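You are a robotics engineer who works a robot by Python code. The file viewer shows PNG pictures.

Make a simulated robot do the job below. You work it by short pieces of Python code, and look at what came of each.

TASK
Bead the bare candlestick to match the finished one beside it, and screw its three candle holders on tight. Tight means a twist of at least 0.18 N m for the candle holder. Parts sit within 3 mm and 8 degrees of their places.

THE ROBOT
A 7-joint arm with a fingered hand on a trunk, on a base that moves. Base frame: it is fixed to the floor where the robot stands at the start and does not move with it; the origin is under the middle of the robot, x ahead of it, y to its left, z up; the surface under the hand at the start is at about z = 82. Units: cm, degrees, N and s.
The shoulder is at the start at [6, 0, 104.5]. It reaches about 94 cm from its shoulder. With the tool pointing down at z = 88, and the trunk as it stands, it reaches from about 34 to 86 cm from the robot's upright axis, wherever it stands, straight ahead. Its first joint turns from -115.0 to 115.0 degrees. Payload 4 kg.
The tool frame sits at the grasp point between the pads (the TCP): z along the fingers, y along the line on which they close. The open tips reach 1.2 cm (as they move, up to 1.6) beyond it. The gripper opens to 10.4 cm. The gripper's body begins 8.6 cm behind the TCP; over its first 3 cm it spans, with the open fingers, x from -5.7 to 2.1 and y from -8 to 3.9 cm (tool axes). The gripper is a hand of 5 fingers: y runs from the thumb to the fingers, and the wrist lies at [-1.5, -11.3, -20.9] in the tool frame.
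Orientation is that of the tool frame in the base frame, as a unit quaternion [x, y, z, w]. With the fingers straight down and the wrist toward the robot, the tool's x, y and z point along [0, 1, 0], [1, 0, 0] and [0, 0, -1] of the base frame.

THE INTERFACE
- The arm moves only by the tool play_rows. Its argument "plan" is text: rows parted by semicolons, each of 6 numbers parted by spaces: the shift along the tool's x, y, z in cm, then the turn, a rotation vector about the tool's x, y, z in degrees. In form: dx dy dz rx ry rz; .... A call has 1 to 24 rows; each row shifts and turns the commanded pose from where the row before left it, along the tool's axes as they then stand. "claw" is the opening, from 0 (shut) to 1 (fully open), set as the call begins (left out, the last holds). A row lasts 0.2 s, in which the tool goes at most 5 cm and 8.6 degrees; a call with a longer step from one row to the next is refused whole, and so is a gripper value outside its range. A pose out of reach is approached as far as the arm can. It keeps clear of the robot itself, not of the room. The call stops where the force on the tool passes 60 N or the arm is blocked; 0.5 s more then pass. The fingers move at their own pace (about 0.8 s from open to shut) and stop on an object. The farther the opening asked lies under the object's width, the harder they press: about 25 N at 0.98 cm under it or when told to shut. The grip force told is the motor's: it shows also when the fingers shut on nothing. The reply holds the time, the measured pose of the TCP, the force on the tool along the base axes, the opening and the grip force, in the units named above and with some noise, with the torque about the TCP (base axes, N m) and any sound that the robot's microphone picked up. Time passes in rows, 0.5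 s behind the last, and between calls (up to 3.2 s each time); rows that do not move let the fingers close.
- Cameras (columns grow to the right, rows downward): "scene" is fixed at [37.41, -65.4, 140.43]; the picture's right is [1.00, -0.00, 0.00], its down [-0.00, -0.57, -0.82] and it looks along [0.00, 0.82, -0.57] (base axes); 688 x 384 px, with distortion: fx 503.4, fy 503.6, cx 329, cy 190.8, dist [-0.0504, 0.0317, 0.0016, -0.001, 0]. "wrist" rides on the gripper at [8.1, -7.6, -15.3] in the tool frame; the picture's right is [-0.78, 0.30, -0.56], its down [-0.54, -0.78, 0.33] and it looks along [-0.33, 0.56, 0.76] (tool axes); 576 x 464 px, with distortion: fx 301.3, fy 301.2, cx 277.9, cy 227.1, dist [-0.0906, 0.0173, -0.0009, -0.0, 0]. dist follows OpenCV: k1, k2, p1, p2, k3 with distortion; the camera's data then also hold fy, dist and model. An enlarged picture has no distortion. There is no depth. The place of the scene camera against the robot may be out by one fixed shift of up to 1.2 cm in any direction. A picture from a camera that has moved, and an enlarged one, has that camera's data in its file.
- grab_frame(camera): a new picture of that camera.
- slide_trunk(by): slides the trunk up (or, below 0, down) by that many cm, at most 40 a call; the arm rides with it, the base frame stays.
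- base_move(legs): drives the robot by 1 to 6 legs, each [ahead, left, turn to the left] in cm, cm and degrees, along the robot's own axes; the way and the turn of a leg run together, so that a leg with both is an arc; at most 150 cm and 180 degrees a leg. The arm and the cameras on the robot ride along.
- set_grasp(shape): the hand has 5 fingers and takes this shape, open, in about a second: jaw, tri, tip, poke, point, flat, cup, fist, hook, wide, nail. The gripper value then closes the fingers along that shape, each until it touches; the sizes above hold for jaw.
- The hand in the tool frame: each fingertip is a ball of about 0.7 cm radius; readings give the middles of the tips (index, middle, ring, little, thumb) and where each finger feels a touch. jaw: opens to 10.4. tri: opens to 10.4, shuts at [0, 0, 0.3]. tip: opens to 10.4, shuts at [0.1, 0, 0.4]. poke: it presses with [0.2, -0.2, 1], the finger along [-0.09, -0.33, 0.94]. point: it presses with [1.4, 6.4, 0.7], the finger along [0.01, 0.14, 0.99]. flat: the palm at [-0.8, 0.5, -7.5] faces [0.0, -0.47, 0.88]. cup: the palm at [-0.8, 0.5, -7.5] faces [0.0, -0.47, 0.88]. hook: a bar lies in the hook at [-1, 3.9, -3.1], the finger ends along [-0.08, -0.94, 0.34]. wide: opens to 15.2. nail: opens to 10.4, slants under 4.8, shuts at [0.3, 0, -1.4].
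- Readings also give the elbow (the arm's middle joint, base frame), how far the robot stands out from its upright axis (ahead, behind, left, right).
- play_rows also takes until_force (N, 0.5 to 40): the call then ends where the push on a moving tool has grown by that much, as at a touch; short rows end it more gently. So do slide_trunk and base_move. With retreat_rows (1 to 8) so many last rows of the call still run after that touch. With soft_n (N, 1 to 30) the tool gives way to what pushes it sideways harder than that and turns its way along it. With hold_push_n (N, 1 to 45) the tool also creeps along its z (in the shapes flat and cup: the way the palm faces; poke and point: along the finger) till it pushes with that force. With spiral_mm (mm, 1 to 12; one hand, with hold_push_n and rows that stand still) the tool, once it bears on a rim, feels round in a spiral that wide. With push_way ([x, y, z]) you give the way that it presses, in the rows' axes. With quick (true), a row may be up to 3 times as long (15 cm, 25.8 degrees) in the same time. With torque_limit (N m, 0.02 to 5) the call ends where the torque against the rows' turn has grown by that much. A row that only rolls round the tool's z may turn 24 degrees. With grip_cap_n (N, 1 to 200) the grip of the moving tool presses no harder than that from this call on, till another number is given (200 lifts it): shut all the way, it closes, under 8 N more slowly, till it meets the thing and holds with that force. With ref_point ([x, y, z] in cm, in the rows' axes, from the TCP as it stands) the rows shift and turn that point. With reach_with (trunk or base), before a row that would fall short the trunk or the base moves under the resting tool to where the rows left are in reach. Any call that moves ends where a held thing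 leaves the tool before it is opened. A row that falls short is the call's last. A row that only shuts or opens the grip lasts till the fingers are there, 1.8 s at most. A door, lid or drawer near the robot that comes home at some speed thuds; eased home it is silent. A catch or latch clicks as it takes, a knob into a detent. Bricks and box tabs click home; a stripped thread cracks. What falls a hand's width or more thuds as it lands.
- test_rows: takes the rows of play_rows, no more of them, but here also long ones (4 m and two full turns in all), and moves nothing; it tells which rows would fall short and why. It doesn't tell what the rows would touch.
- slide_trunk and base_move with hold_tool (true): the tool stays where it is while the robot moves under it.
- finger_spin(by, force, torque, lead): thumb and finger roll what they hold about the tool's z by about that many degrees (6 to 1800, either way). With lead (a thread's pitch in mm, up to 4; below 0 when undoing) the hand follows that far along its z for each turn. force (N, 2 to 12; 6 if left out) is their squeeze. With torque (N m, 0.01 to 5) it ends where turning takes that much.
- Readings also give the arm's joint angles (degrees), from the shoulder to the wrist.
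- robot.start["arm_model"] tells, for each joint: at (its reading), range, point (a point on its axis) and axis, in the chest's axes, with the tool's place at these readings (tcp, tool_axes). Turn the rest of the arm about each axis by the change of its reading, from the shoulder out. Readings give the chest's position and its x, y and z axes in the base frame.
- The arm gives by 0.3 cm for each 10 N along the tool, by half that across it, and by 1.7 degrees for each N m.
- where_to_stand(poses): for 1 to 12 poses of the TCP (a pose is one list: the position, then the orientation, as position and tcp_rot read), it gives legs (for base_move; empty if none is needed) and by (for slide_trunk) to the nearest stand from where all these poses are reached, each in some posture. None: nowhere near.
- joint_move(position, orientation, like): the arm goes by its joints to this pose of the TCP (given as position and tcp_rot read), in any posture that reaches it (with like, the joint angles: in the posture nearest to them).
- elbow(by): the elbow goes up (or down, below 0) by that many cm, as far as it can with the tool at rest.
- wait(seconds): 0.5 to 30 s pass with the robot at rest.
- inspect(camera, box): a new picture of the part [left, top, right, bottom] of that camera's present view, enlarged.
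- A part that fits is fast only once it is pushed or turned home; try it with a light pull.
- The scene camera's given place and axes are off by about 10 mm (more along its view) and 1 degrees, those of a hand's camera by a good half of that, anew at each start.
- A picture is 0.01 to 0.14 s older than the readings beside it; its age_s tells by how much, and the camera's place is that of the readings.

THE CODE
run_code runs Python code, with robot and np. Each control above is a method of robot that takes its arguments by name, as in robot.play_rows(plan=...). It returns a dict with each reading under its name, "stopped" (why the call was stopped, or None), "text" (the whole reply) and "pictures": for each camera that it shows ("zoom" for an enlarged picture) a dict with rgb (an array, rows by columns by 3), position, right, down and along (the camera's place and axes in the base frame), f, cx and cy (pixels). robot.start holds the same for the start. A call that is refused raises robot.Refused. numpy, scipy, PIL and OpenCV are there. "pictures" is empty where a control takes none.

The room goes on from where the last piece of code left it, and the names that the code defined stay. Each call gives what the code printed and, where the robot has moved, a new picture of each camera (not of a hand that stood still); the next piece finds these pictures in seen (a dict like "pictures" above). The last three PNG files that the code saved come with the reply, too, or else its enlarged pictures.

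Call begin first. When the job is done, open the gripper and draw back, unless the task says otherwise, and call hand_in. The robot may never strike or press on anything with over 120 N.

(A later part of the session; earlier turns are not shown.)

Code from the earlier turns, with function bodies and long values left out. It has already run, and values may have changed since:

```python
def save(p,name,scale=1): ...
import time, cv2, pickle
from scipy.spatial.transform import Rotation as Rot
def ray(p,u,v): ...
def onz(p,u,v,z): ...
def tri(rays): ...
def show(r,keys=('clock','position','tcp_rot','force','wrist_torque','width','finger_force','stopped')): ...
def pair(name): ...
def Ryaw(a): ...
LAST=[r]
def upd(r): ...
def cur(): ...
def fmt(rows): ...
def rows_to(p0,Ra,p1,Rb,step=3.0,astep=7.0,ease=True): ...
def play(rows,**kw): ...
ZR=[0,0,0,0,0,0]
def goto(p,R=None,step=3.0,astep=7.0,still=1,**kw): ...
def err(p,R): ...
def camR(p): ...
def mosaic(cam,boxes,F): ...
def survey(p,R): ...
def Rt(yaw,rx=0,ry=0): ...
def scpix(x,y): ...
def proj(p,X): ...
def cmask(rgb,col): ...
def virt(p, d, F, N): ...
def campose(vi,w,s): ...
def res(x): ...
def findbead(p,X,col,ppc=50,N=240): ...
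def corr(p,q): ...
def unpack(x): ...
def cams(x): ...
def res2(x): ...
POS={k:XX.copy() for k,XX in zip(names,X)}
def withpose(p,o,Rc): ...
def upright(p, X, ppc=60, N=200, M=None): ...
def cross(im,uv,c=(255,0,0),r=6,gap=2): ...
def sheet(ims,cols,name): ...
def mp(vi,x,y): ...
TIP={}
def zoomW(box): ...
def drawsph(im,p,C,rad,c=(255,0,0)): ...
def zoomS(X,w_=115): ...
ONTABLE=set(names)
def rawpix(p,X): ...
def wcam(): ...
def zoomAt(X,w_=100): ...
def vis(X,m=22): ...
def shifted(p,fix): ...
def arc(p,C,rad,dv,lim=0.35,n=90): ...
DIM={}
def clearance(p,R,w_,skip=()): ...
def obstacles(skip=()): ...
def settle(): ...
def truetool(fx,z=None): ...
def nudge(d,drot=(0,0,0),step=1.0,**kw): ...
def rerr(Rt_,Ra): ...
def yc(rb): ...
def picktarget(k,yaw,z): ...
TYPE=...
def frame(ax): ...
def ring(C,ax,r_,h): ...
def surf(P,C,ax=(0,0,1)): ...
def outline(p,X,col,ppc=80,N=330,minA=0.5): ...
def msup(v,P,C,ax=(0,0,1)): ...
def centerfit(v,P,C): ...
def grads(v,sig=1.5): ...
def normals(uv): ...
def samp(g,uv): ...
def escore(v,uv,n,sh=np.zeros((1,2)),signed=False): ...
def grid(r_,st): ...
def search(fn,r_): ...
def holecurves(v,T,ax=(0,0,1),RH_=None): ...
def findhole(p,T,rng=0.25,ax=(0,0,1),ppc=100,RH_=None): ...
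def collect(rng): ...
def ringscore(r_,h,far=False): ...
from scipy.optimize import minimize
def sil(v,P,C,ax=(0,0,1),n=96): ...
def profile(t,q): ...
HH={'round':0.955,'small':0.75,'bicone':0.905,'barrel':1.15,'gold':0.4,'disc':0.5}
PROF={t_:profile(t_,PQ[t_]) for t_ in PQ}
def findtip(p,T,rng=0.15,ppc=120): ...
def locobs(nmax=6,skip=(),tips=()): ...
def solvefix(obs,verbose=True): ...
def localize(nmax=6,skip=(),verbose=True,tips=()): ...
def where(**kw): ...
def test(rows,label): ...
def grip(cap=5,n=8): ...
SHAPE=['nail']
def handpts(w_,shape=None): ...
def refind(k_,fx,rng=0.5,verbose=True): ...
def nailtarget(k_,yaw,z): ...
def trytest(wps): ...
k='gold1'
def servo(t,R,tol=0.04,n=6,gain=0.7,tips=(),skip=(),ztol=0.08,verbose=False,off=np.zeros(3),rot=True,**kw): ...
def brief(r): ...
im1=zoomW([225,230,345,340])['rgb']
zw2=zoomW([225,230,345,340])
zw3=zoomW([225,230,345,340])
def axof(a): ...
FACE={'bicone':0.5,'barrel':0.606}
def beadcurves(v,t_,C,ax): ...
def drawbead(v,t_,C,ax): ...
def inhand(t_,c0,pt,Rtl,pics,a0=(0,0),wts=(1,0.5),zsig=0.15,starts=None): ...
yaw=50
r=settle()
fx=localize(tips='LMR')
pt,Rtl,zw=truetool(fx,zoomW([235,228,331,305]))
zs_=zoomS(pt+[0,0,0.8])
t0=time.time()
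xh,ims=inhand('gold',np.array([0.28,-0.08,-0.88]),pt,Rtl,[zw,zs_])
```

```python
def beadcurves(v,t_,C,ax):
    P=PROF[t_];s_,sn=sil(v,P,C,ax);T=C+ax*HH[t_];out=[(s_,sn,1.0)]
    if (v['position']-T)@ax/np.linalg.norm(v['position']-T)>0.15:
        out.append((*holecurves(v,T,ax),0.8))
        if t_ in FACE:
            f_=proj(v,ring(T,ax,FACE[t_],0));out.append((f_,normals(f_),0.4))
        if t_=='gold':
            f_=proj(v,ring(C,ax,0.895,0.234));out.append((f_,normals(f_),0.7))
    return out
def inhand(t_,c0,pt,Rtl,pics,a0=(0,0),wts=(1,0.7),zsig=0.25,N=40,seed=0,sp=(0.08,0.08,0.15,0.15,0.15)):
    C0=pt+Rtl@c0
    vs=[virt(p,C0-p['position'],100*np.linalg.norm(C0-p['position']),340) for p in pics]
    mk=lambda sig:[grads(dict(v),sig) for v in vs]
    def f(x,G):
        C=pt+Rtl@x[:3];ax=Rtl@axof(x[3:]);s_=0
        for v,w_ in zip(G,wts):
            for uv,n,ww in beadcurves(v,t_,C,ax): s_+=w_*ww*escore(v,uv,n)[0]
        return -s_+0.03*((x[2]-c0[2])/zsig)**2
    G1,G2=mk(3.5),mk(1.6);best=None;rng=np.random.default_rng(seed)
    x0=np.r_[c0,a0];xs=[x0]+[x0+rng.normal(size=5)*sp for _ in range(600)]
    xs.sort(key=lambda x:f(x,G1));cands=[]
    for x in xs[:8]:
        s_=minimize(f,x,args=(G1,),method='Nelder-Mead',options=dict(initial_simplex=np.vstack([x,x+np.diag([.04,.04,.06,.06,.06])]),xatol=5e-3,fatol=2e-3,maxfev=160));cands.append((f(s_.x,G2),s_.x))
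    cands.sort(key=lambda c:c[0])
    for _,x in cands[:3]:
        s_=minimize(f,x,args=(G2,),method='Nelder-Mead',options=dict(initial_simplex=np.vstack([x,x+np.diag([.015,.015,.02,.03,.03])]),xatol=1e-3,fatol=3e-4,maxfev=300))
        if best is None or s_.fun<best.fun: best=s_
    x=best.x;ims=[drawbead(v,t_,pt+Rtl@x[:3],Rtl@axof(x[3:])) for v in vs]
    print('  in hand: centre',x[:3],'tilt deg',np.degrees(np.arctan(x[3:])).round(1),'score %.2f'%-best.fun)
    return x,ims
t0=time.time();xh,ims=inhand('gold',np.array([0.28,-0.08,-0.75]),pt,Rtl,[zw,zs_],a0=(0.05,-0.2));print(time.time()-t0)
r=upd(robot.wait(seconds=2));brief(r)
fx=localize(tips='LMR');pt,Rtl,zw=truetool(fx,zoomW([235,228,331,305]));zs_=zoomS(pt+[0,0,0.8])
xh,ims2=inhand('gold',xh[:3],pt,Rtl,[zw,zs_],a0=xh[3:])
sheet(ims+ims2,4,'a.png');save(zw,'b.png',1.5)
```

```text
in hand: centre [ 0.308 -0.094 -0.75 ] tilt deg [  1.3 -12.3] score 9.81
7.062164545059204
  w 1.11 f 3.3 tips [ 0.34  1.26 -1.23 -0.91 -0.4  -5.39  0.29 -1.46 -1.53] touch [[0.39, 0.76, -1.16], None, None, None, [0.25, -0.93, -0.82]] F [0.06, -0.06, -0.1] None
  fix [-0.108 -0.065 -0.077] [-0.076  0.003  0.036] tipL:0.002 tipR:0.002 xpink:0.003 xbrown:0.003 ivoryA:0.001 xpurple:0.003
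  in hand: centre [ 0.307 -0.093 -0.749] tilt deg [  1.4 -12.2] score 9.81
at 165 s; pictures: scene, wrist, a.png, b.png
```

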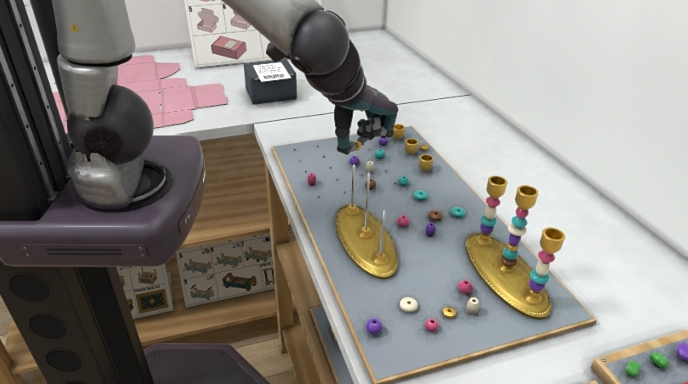

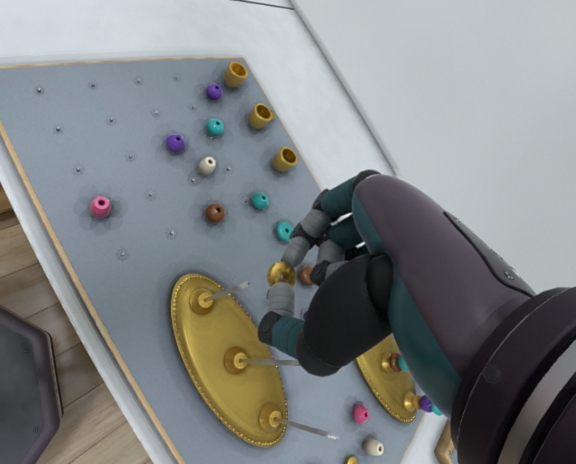

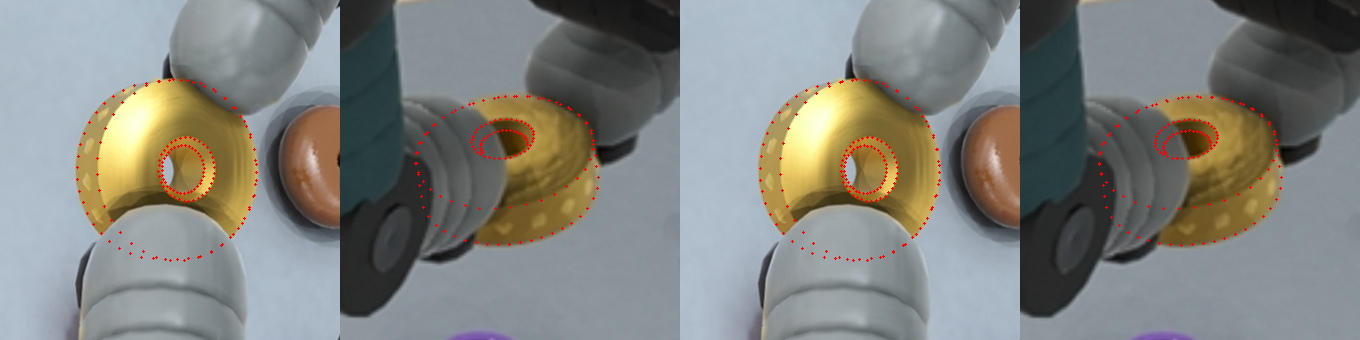

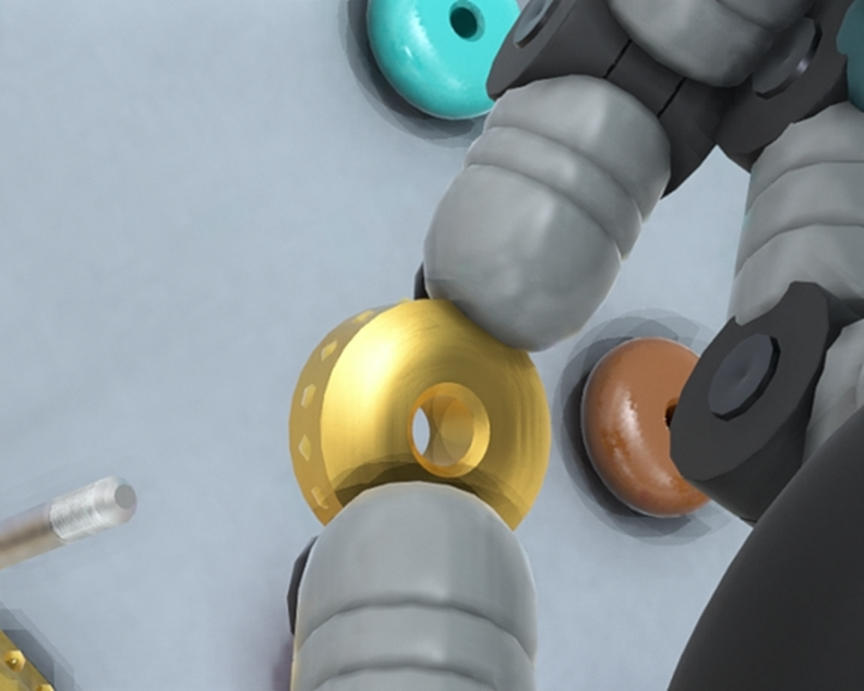

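```python
def levelR(xh,yaw):
    Ra=Ryaw(yaw);a=Ra@axof(xh[3:]);v=np.cross(a,[0,0,1.]);s_=np.linalg.norm(v)
    return Rot.from_rotvec(v/max(s_,1e-9)*np.arcsin(s_)).as_matrix()@Ra
def botoff(xh,t_): return xh[:3]-axof(xh[3:])*HH[t_]
def look(t_,xh,tips='LMR',quick=True):
    fx=localize(tips=tips,verbose=False);pt,Rtl,zw=truetool(fx,zoomW([232,232,332,312]));zs_=zoomS(pt+Rtl@xh[:3])
    xh,ims=inhand(t_,xh[:3],pt,Rtl,[zw,zs_],a0=xh[3:],sp=(0.04,0.04,0.06,0.07,0.07) if quick else (0.08,0.08,0.15,0.15,0.15))
    print('  bottom',pt+Rtl@botoff(xh,t_),'axis',np.degrees((Rtl@axof(xh[3:]))[:2]).round(1))
    return xh,ims,pt,Rtl,zw,zs_
rod='L';t_='gold'
Rl=levelR(xh,yaw);print(clearance(TIP[rod]+[0,0,-1.2]-Rl@botoff(xh,t_),Rl,2.6,('rodL',)))
goto(TIP[rod]+[0,0,1.5]-Rl@botoff(xh,t_),Rl,step=0.7,astep=3);settle()
xh,ims,pt,Rtl,zw,zs_=look(t_,xh);Rl=levelR(xh,yaw)
e=TIP[rod]+[0,0,0.4]-(pt+Rtl@botoff(xh,t_));nudge(e,step=0.4)
pt,Rtl,zw,fx=servo(TIP[rod]+[0,0,0.35],Rl,off=botoff(xh,t_),tips='MR',tol=0.05,ztol=0.15)
xh,ims2,pt,Rtl,zw,zs_=look(t_,xh,tips='MR');print(TIP[rod])
sheet(ims+ims2,4,'a.png');save(zs_,'b.png')
```

```text
(3.6, 'rodM')
  in hand: centre [ 0.301 -0.092 -0.829] tilt deg [  3.2 -15.9] score 9.52
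  bottom [41.711  6.5   95.441] axis [-3.7 -1.8]
  fix [0.031 0.032 0.037] [ 0.034 -0.021 -0.021] tipM:0.002 tipR:0.002 xpink:0.003 xbrown:0.003 ivoryA:0.002 xpurple:0.003
  err [ 0.06  -0.021 -0.082] [-1.82  3.68 -0.15] F [0.25, 0.2, -0.3]
  err [ 0.055 -0.015  0.028] [-0.09 -0.08 -0.15] F [0.09, 0.09, -0.46]
  err [ 0.057 -0.017  0.026] [-0.09 -0.07 -0.14] F [-0.17, 0.12, -0.1]
  err [-0.039  0.018 -0.008] [-0.1  -0.08 -0.15] F [-0.29, -0.19, -0.37]
  in hand: centre [ 0.312 -0.066 -0.8  ] tilt deg [  4.7 -15.9] score 9.20
  bottom [41.642  6.42  94.142] axis [-1.   0.8]
[41.595  6.422 93.817]
at 172 s; pictures: scene, wrist, a.png, b.png
```

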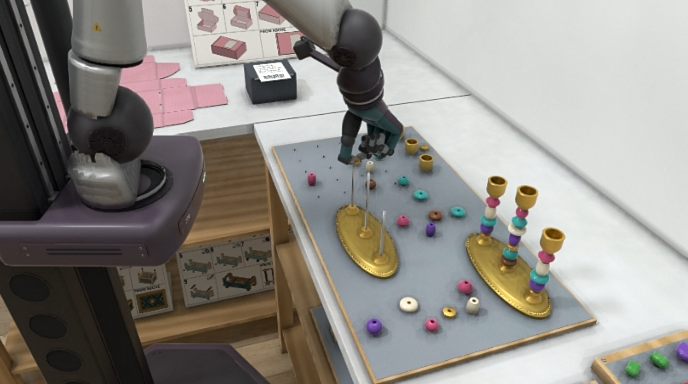

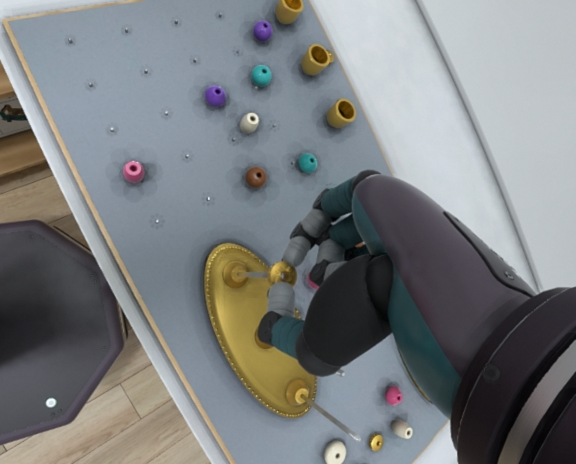

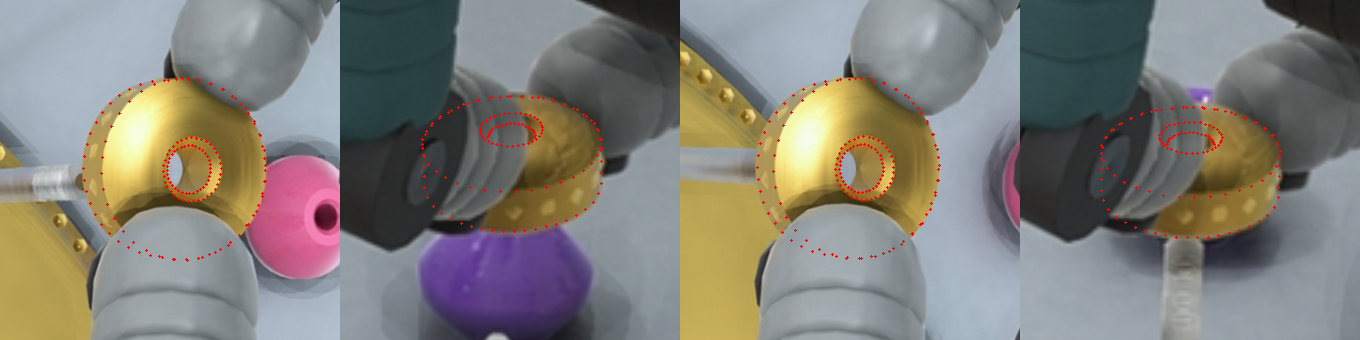

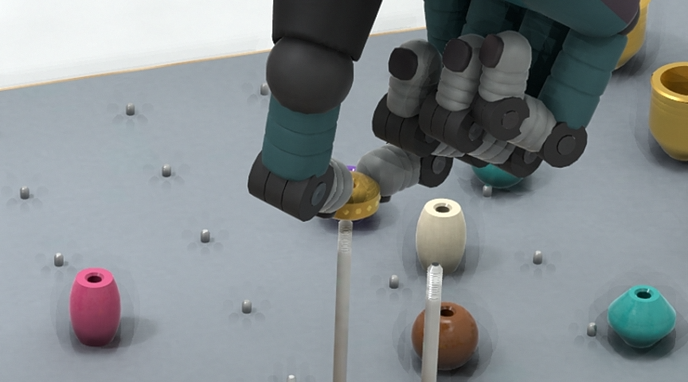

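```python
def vmove(d,step=0.15,still=1,**kw):
    d=np.array(d,float);n=int(np.ceil(np.linalg.norm(d)/step));Ra=cur()[1]
    return play([list(Ra.T@d/n)+[0,0,0]]*n+[ZR]*still,**kw)
r=vmove([-0.03,0,-1.5],until_force=3);brief(r);r=settle();brief(r)
xh,ims2,pt,Rtl,zw,zs_=look(t_,xh,tips='MR');print(TIP[rod])
sheet(ims2,4,'a.png');sheet([zw['rgb'],zs_['rgb']],2,'b.png')
```

```text
STOPPED: stopped in row 7: the force on the tool changed by as much as was asked; the commanded pose now lies on the row's line, as far along as the tool got
  w 1.19 f 2.9 tips [ 0.24  1.28 -1.42 -0.94 -0.37 -5.29  0.3  -1.5  -1.46] touch [[0.41, 0.73, -1.08], None, None, None, [0.3, -1.02, -0.75]] F [-1.6, -0.6, 0.8] stopped in row 7: the force on the tool changed by as much as was asked; the commanded pose now lies on the row's line, as far along as the tool got
  w 1.19 f 2.9 tips [ 0.24  1.28 -1.42 -0.94 -0.37 -5.29  0.3  -1.5  -1.46] touch [[0.31, 0.75, -1.13], None, None, None, [0.27, -1.03, -0.89]] F [-0.84, -0.77, 0.98] None
  in hand: centre [ 0.316 -0.108 -0.821] tilt deg [  1.6 -18. ] score 9.37
  bottom [41.663  6.499 93.656] axis [-0.2 -2.7]
[41.595  6.422 93.817]
at 175 s; pictures: scene, wrist, a.png, b.png
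```

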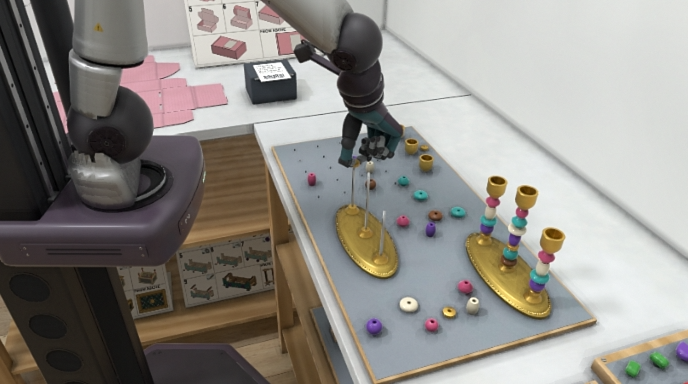

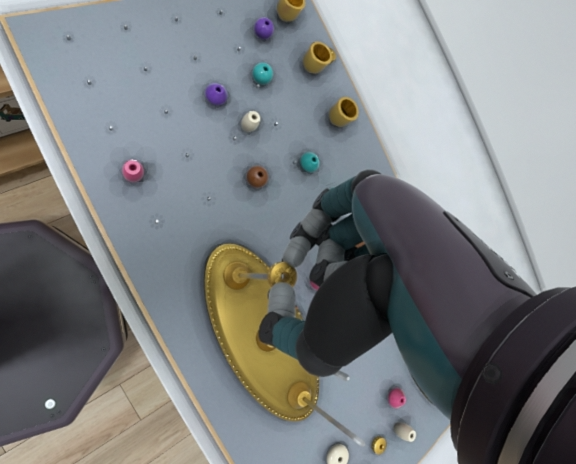

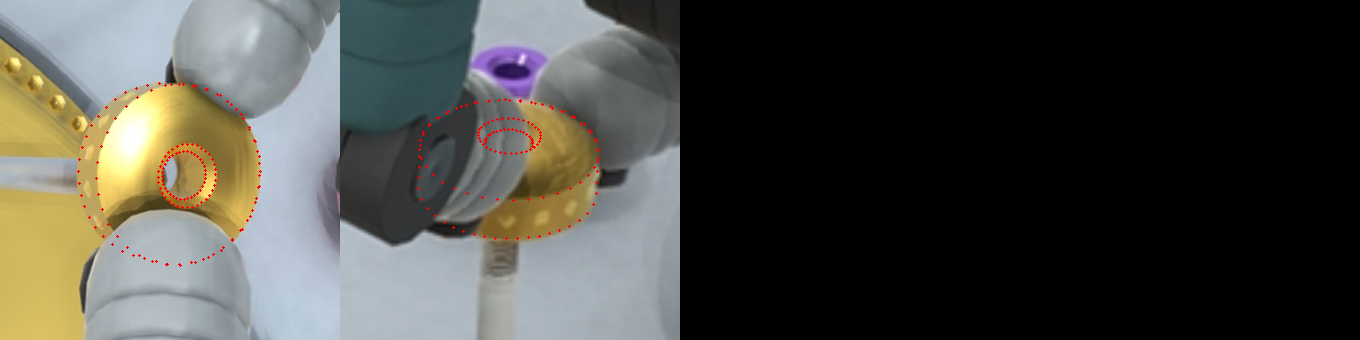

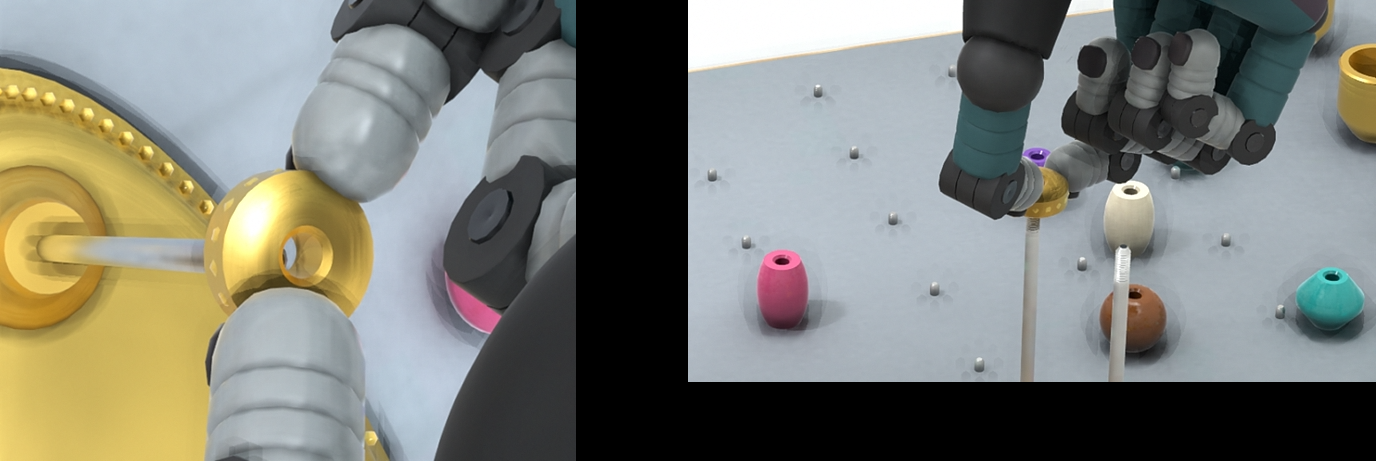

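```python
r=vmove([-0.08,-0.08,0],step=0.06);r=settle();brief(r)
r=vmove([0,0,-1.0],until_force=4);r=settle();brief(r)
xh,ims2,pt,Rtl,zw,zs_=look(t_,xh,tips='MR');print(TIP[rod])
sheet([zw['rgb'],zs_['rgb']],2,'b.png')
```

```text
w 1.18 f 3.0 tips [ 0.24  1.28 -1.42 -0.94 -0.37 -5.29  0.28 -1.51 -1.53] touch [[0.35, 0.71, -1.11], None, None, None, [0.33, -0.97, -0.82]] F [0.24, 0.06, -0.27] None
  w 1.06 f 4.9 tips [ 0.28  1.35 -1.28 -0.92 -0.36 -5.4   0.29 -1.45 -1.48] touch [[0.39, 0.8, -1.11], None, None, None, [0.4, -0.88, -0.78]] F [2.64, 1.45, -0.38] None
  in hand: centre [ 0.352  0.002 -0.723] tilt deg [  6.6 -15.6] score 8.81
  bottom [41.577  6.385 92.538] axis [-2.2  2.3]
[41.595  6.422 93.817]
at 179 s; pictures: scene, wrist, b.png
```

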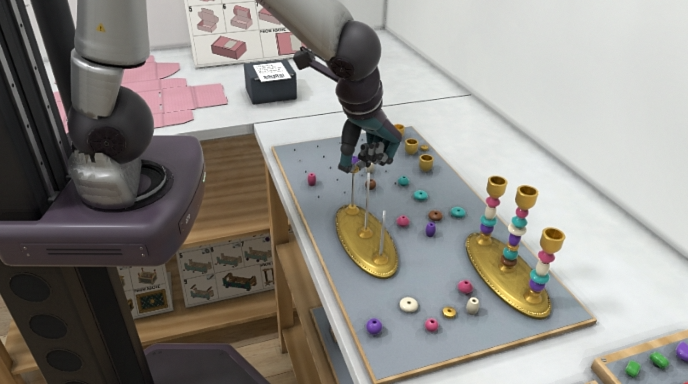

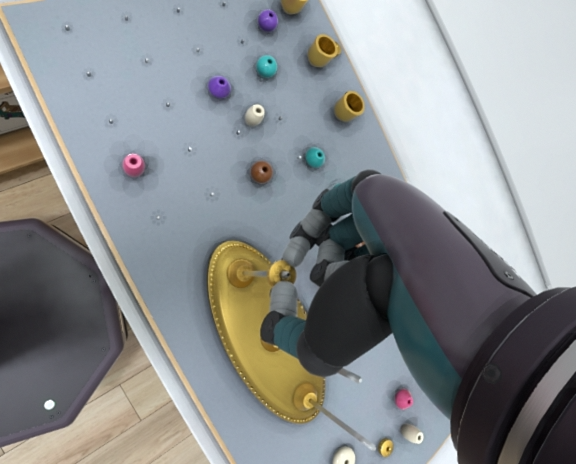

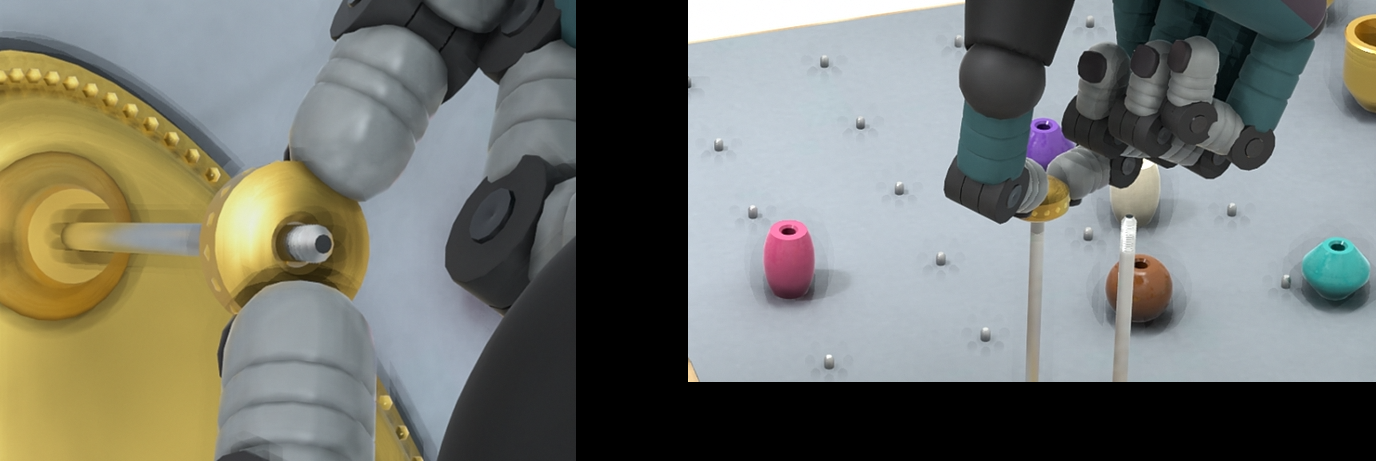

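```python
r=play([ZR]*4,claw=3.0/10.4);brief(r);print([l for l in r['text'].split('\n') if 'sound' in l or 'hear' in l])
vmove([0,0,5],step=1.0);settle()
def checktips():
    fx=localize(verbose=False)
    for k_ in 'LMR':
        if vis(TIP[k_],12):
            z=shifted(zoomAt(TIP[k_],90),fx);o=findtip(z,TIP[k_],0.3);X_=z['position']+o[0]*(TIP[k_][2]-z['position'][2])/o[0][2];print('  tip',k_,X_-TIP[k_],round(o[1],2),round(o[2],2))
checktips();save(zoomS(TIP['M']-[0,0,6],220),'a.png')
```

```text
w 3.09 f 0.1 tips [ 0.18  2.32 -1.48 -0.97 -0.43 -4.67  0.27 -2.33 -1.54] touch None F [0.87, 0.34, -0.12] None
[]
  tip L [-0.003 -0.005  0.   ] 3.0 1.41
  tip R [-0.002 -0.     0.   ] 3.04 0.88
at 183 s; pictures: scene, wrist, a.png
```

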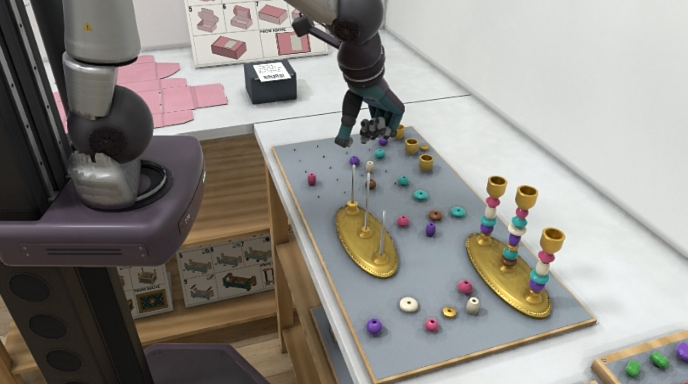

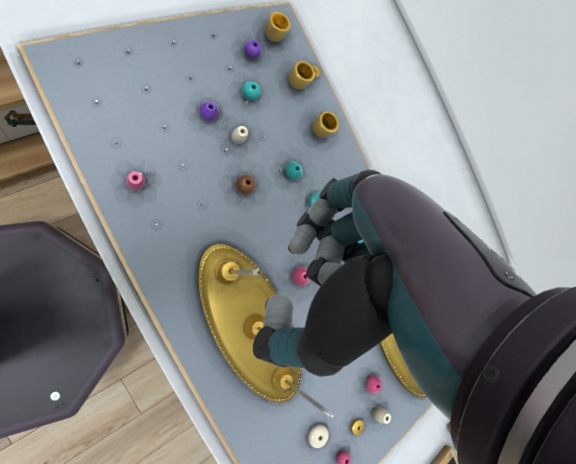

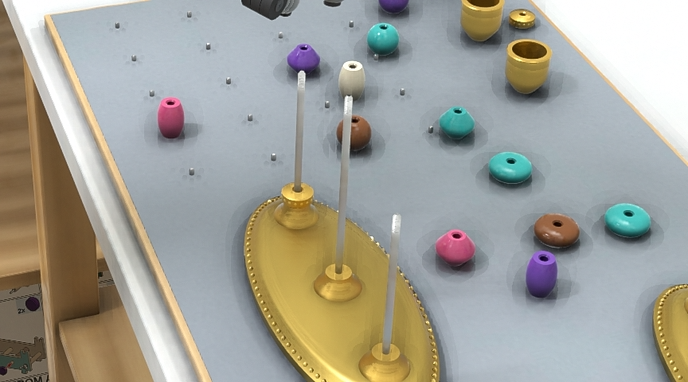

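```python
ZSAFE=101.5
STACK={'L':['gold1'],'M':[],'R':[]}
def setshape(s_):
    if SHAPE[0]!=s_ or LAST[0]['shape']!=s_:
        upd(robot.set_grasp(shape=s_));SHAPE[0]=s_
def rise(z=ZSAFE):
    dz=z-cur()[0][2]
    if dz>0.3:
        p0,Ra=cur();play(rows_to(p0,Ra,p0+[0,0,dz],Ra,2.0)+[ZR])
def gtarget(k_,yaw,z,shape): return nailtarget(k_,yaw,z) if shape=='nail' else picktarget(k_,yaw,z)
ZG={'nail':82.3,'tri':84.15}
def scan(k_,shape,lo=-90,hi=110,st=10):
    old=SHAPE[0];SHAPE[0]=shape
    out=[(a,)+min([clearance(gtarget(k_,a,ZG[shape]+dz,shape),a,2*DIM[k_][0]+0.8,(k_,)) for dz in (0,1.5,3)],key=lambda c:c[0]) for a in range(lo,hi+1,st)]
    SHAPE[0]=old;print(k_,shape,' '.join('%d:%.1f(%s)'%o for o in out));return out
def approach(k_,yaw,shape,zg=None,tips='',extra=0.8):
    zg=zg or ZG[shape];wd=2*DIM[k_][0]+extra
    rise(ZSAFE+(1.5 if SHAPE[0]!=shape else 0));setshape(shape)
    c=min([clearance(gtarget(k_,yaw,zg+dz,shape),yaw,wd,(k_,)) for dz in (0,1.5,3,6,9,12)],key=lambda c:c[0]);print('clearance',c)
    tt=trytest([(gtarget(k_,yaw,ZSAFE,shape),yaw),(gtarget(k_,yaw,zg,shape),yaw)])
    if not tt.startswith('every row'): print(tt);return None
    r=goto(gtarget(k_,yaw,ZSAFE,shape),yaw,claw=wd/10.4,still=2)
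    if r['stopped']: return None
    r=goto(gtarget(k_,yaw,zg+4,shape),yaw,step=2)
    if r['stopped']: return None
    settle();fx=localize(tips=tips,skip=(k_,));refind(k_,fx,0.3)
    return servo(gtarget(k_,yaw,zg+4,shape),yaw,tol=0.12,ztol=0.25,n=2,tips=tips)
def descend(k_,yaw,shape,zg=None,tips='',tol=0.04,n=9):
    zg=zg or ZG[shape];hov=0.3 if shape=='nail' else 0.1
    pt,_,_=where(tips=tips);d=gtarget(k_,yaw,zg+hov+0.1,shape)-pt;d[:2]*=0.6
    r=nudge(d,step=0.6,until_force=3.5)
    if r['stopped']: return None
    return servo(gtarget(k_,yaw,zg+hov-0.05,shape),yaw,tol=tol,ztol=0.1 if shape=='nail' else 0.06,n=n,tips=tips)
k='purpleB';scan(k,'tri');yaw=0
o=approach(k,yaw,'tri')
if o: o=descend(k,yaw,'tri')
if o: sheet([o[2]['rgb'],zoomS(POS[k]+[0,0,1.5])['rgb']],2,'a.png')
```

```text
purpleB tri -90:3.5(ivoryD) -80:3.9(ivoryD) -70:4.3(ivoryD) -60:4.5(pinkR) -50:3.9(pinkR) -40:3.3(pinkR) -30:2.8(pinkR) -20:2.4(pinkR) -10:2.3(pinkR) 0:1.9(ivoryD) 10:1.5(ivoryD) 20:1.3(ivoryD) 30:1.3(ivoryD) 40:1.5(ivoryD) 50:1.3(ivoryD) 60:1.3(ivoryD) 70:1.6(ivoryD) 80:2.0(ivoryD) 90:2.5(ivoryD) 100:2.9(ivoryD) 110:3.1(ivoryD)
clearance (1.9, 'ivoryD')
  fix [-0.009  0.074 -0.002] [-0.008  0.023  0.026] ivoryD:0.001 pinkR:0.002 gold3:0.001 pinkB2:0.006 ivoryB:0.004 purpleBar:0.002
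  refind purpleB [ 0.006 -0.004  0.   ] 2.66 1.11
  fix [-0.012  0.069 -0.007] [-0.018  0.016  0.032] purpleB:0.002 ivoryD:0.001 pinkR:0.002 gold3:0.001 pinkB2:0.004 ivoryB:0.004
  err [-0.167  0.202  0.067] [-0.   -0.1  -0.04] F [0.05, 0.25, 0.3]
  err [-0.158 -0.007  0.016] [-0.02 -0.11 -0.03] F [0.48, -0.2, 0.03]
  err [-0.02  -0.023  0.067] [ 0.02 -0.13 -0.01] F [0.15, -0.03, -0.03]
  fix [-0.089 -0.03  -0.085] [-0.037  0.035  0.024] purpleB:0.001 ivoryD:0.001 gold3:0.002 pinkB2:0.004 ivoryB:0.004
  err [ 0.048 -0.125 -0.083] [-0.01 -0.1  -0.03] F [-0.34, 0.49, 0.06]
  err [-0.05   0.081 -0.021] [-0.01 -0.09 -0.05] F [-0.09, 0.22, -0.04]
  err [ 0.054 -0.035  0.042] [ 0.01 -0.08 -0.01] F [-0.45, 0.29, 0.01]
  err [ 0.054 -0.031  0.043] [ 0.01 -0.08 -0.02] F [-0.22, -0.11, -0.43]
  err [-0.032  0.068 -0.033] [-0.02 -0.09 -0.03] F [-0.12, -0.11, 0.0]
  err [ 0.05  -0.022 -0.007] [-0.02 -0.06 -0.04] F [-0.14, -0.15, 0.05]
  err [-0.003  0.033 -0.011] [ 0.04 -0.13 -0.  ] F [-0.5, -0.36, -0.04]
at 203 s; pictures: scene, wrist, a.png
```

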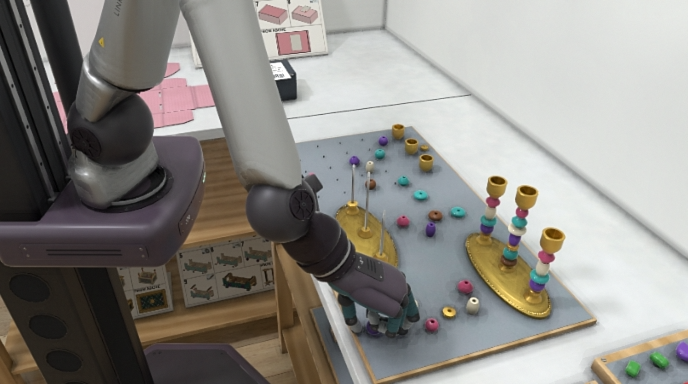

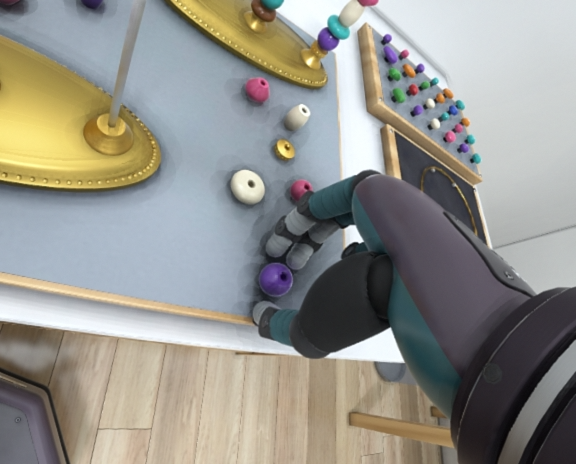

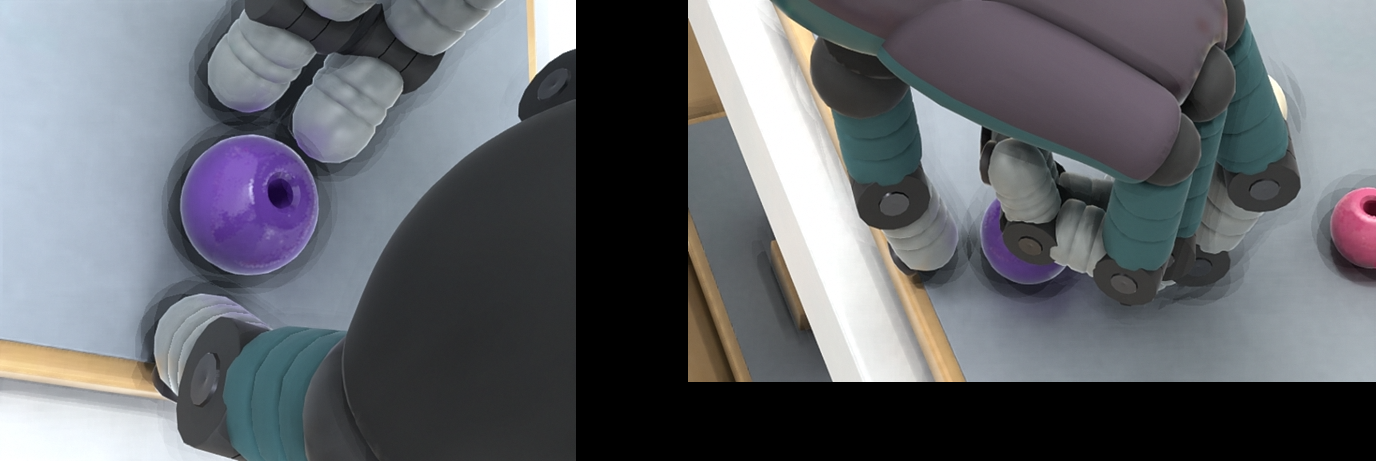

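```python
def wz(): return zoomW([232,232,332,312])
r=grip(4,6);brief(r);im1=wz()['rgb']
r=play([[0,0,-0.15,0,0,0]]*3+[ZR]*3);brief(r);im2=wz()['rgb']
r=upd(robot.wait(seconds=2));brief(r);im3=wz()['rgb']
sheet([im1,im2,im3],3,'a.png')
```

```text
w 1.5 f 3.7 tips [ 0.84  1.26  0.35 -0.9   1.27  0.42 -0.14 -1.75  0.38] touch [[0.61, 0.74, 0.35], [-0.49, 0.77, 0.41], None, None, [-0.1, -1.04, 0.3]] F [-0.05, -0.14, 0.26] None
  w 1.54 f 3.1 tips [ 0.84  1.26  0.35 -0.9   1.27  0.42 -0.05 -1.67  0.3 ] touch [[0.75, 0.85, 0.44], [-0.47, 0.84, 0.37], None, None, [-0.07, -1.14, 0.28]] F [-0.09, 0.16, -0.25] None
  w 1.54 f 3.2 tips [ 0.84  1.26  0.35 -0.9   1.27  0.42 -0.05 -1.67  0.3 ] touch [[0.67, 0.79, 0.4], [-0.57, 0.8, 0.32], None, None, [-0.08, -1.08, 0.23]] F [-0.08, 0.0, 0.09] None
at 208 s; pictures: scene, wrist, a.png
```

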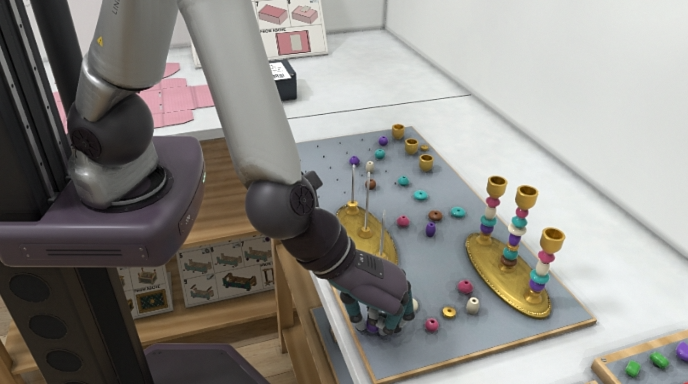

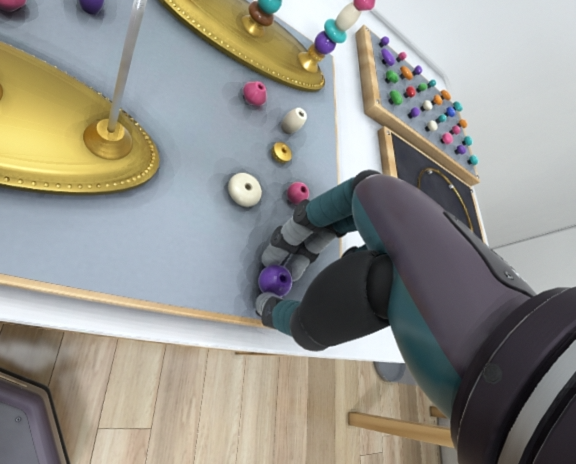

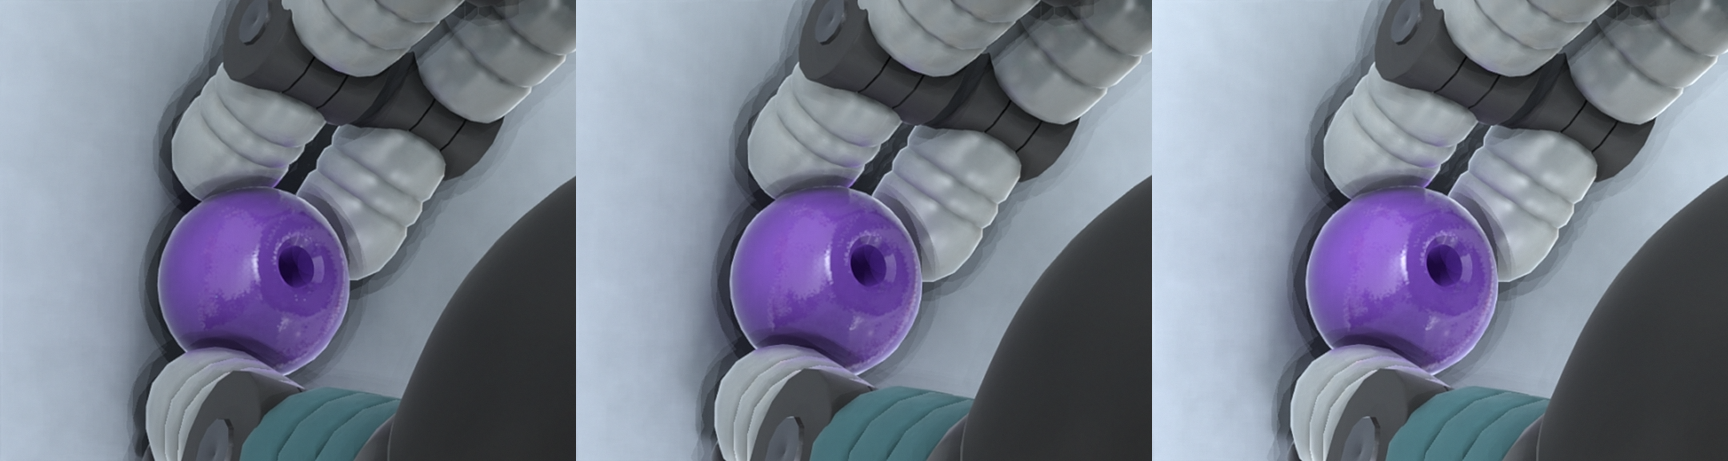

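```python
def lift(k_):
    r=play([[0,0,-0.4,0,0,0],[0,0,-0.8,0,0,0],[0,0,-0.8,0,0,0],[0,0,-1.2,0,0,0],[0,0,-1.2,0,0,0],[0,0,-0.8,0,0,0]])
    if r['stopped']: return False
    ONTABLE.discard(k_);rise();return not LAST[0]['stopped']
def carry(k_,rod,yaw,c0,a0=(0,0),h=2.2):
    t_=TYPE[k_];p=TIP[rod]+[0,0,h+HH[t_]]-Ryaw(yaw)@c0
    r=goto([p[0],p[1],max(ZSAFE,p[2])],yaw,step=2,astep=5)
    if r['stopped']: return None
    if p[2]<ZSAFE: r=goto(p,yaw,step=1.2)
    r=settle();brief(r)
    return look(t_,np.r_[c0,a0],quick=False)
rod='L';yaw=45;t_=TYPE[k]
if lift(k):
    xh,ims,pt,Rtl,zw,zs_=carry(k,rod,yaw,np.array([0,0,0.42]))
    sheet(ims,2,'a.png')
    print([(d,clearance(TIP[rod]+[0,0,-d],yaw,3.0,('rodL',))) for d in (1,2,3,4)])
```

```text
w 1.56 f 3.3 tips [ 0.84  1.26  0.35 -0.9   1.27  0.42 -0.05 -1.67  0.3 ] touch [[0.76, 0.82, 0.4], [-0.4, 0.76, 0.39], None, None, [-0.09, -1.13, 0.35]] F [0.19, -0.37, -0.12] None
  in hand: centre [ 0.009 -0.001  0.44 ] tilt deg [0.4 0.2] score 8.31
  bottom [41.533  6.465 95.872] axis [-0.1  0.5]
[(1, (2.7, 'rodM')), (2, (2.5, 'rodM')), (3, (2.2, 'rodM')), (4, (2.1, 'rodM'))]
at 217 s; pictures: scene, wrist, a.png
```

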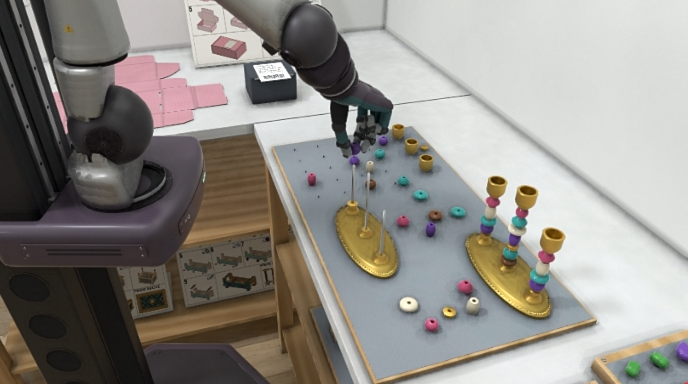

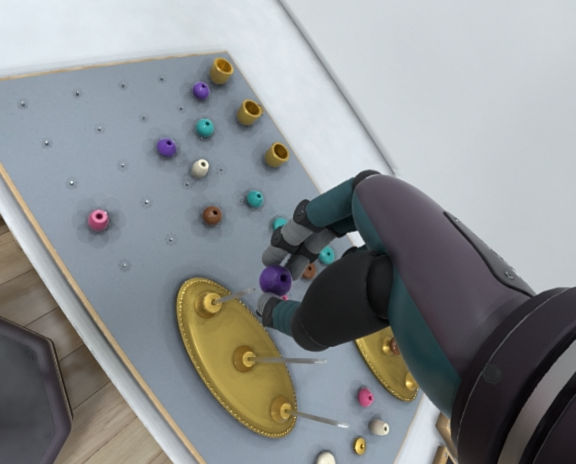

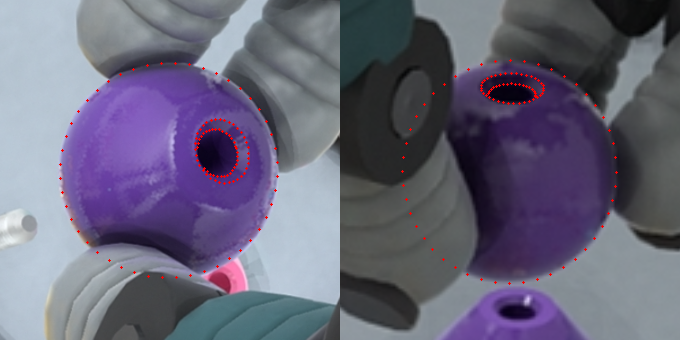

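```python
def others(rod): return ''.join(c for c in 'LMR' if c!=rod and c not in CAPPED)
CAPPED=set()
def align(k_,rod,yaw,xh,pt,Rtl,tol=0.05):
    t_=TYPE[k_];Rl=levelR(xh,yaw)
    if np.linalg.norm(rerr(Rl,Rtl))>2:
        goto(TIP[rod]+[0,0,1.6]-Rl@botoff(xh,t_),Rl,step=0.7,astep=3);settle()
        xh,ims,pt,Rtl,zw,zs_=look(t_,xh,tips=others(rod));Rl=levelR(xh,yaw)
    e=TIP[rod]+[0,0,0.45]-(pt+Rtl@botoff(xh,t_));re=rerr(Rl,Rtl);nudge(e,re if np.linalg.norm(re)>0.7 else (0,0,0),step=0.4,until_force=3)
    pt,Rtl,zw,fx=servo(TIP[rod]+[0,0,0.3],Rl,off=botoff(xh,t_),tips=others(rod),tol=tol,ztol=0.15,n=7)
    return xh,pt,Rtl
def thread(k_,rod,xh,pt,Rtl,extra,uf=3,maxit=10,seg=1.0):
    t_=TYPE[k_];goal=2*HH[t_]+extra;ims=[]
    B=pt+Rtl@botoff(xh,t_);F=np.zeros(3);stall=0
    for it in range(maxit):
        dep=TIP[rod][2]-B[2]
        if dep>goal-0.15: break
        lat=(TIP[rod]-B)[:2]*(0.5 if dep<0.5 else 0)
        if np.hypot(*F[:2])>0.8: lat=lat*0.5+np.clip(F[:2]/40,-0.08,0.08)
        if np.hypot(*F[:2])>2: vmove([*lat,0],step=0.06);lat=np.zeros(2)
        r=vmove([*lat,-min(goal-dep,seg if dep<0.7 else 1.6)],until_force=uf);r=settle();F=np.array(r['mean force'])
        pt,Rtl,zw=where(tips=others(rod));B=pt+Rtl@botoff(xh,t_);d2=TIP[rod][2]-B[2]
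        print('  depth %.2f'%d2,'off',(B-TIP[rod])[:2],'F',F,'w',r['width'],r['finger_force'])
        stall=stall+1 if d2-dep<0.12 else 0
        if stall>=2 or r['width']<0.9 or r['finger_force']<0.8 or np.linalg.norm(F)>6: print('  check');break
    xh,ims,pt,Rtl,zw,zs_=look(t_,xh,tips=others(rod))
    B=pt+Rtl@botoff(xh,t_);dep=TIP[rod][2]-B[2];print('  final depth %.2f of %.2f'%(dep,2*HH[t_]),'off',(B-TIP[rod])[:2])
    sheet([zw['rgb'],zs_['rgb']],2,'a.png')
    return dep>2*HH[t_]+0.1 and np.hypot(*(B-TIP[rod])[:2])<0.25,xh,pt,Rtl
xh,pt,Rtl=align(k,rod,yaw,xh,pt,Rtl)
okk,xh,pt,Rtl=thread(k,rod,xh,pt,Rtl,1.5);print(okk)
```

```text
fix [ 0.005 -0.044  0.123] [-0.01   0.01  -0.081] tipM:0.006 tipR:0.005 xpink:0.003 xbrown:0.001 pinkB1:0.002 ivoryA:0.004
  err [ 0.099 -0.017 -0.124] [0.49 0.14 0.18] F [0.26, 0.21, -0.37]
  err [0.027 0.021 0.024] [0.49 0.14 0.17] F [0.03, -0.08, -0.49]
  depth 0.73 off [-0.015 -0.064] F [0.24 1.01 0.38] w 1.56 2.9
  depth 2.33 off [0.122 0.01 ] F [-1.13  0.03  0.56] w 1.57 3.3
  depth 3.37 off [0.114 0.007] F [-0.81  0.1  -0.17] w 1.57 2.7
  in hand: centre [ 0.028 -0.054  0.413] tilt deg [ 0.8 -1.4] score 7.37
  bottom [41.68   6.42  90.475] axis [-1.5 -0.5]
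  final depth 3.34 of 1.91 off [ 0.086 -0.002]
True
at 229 s; pictures: scene, wrist, a.png
```

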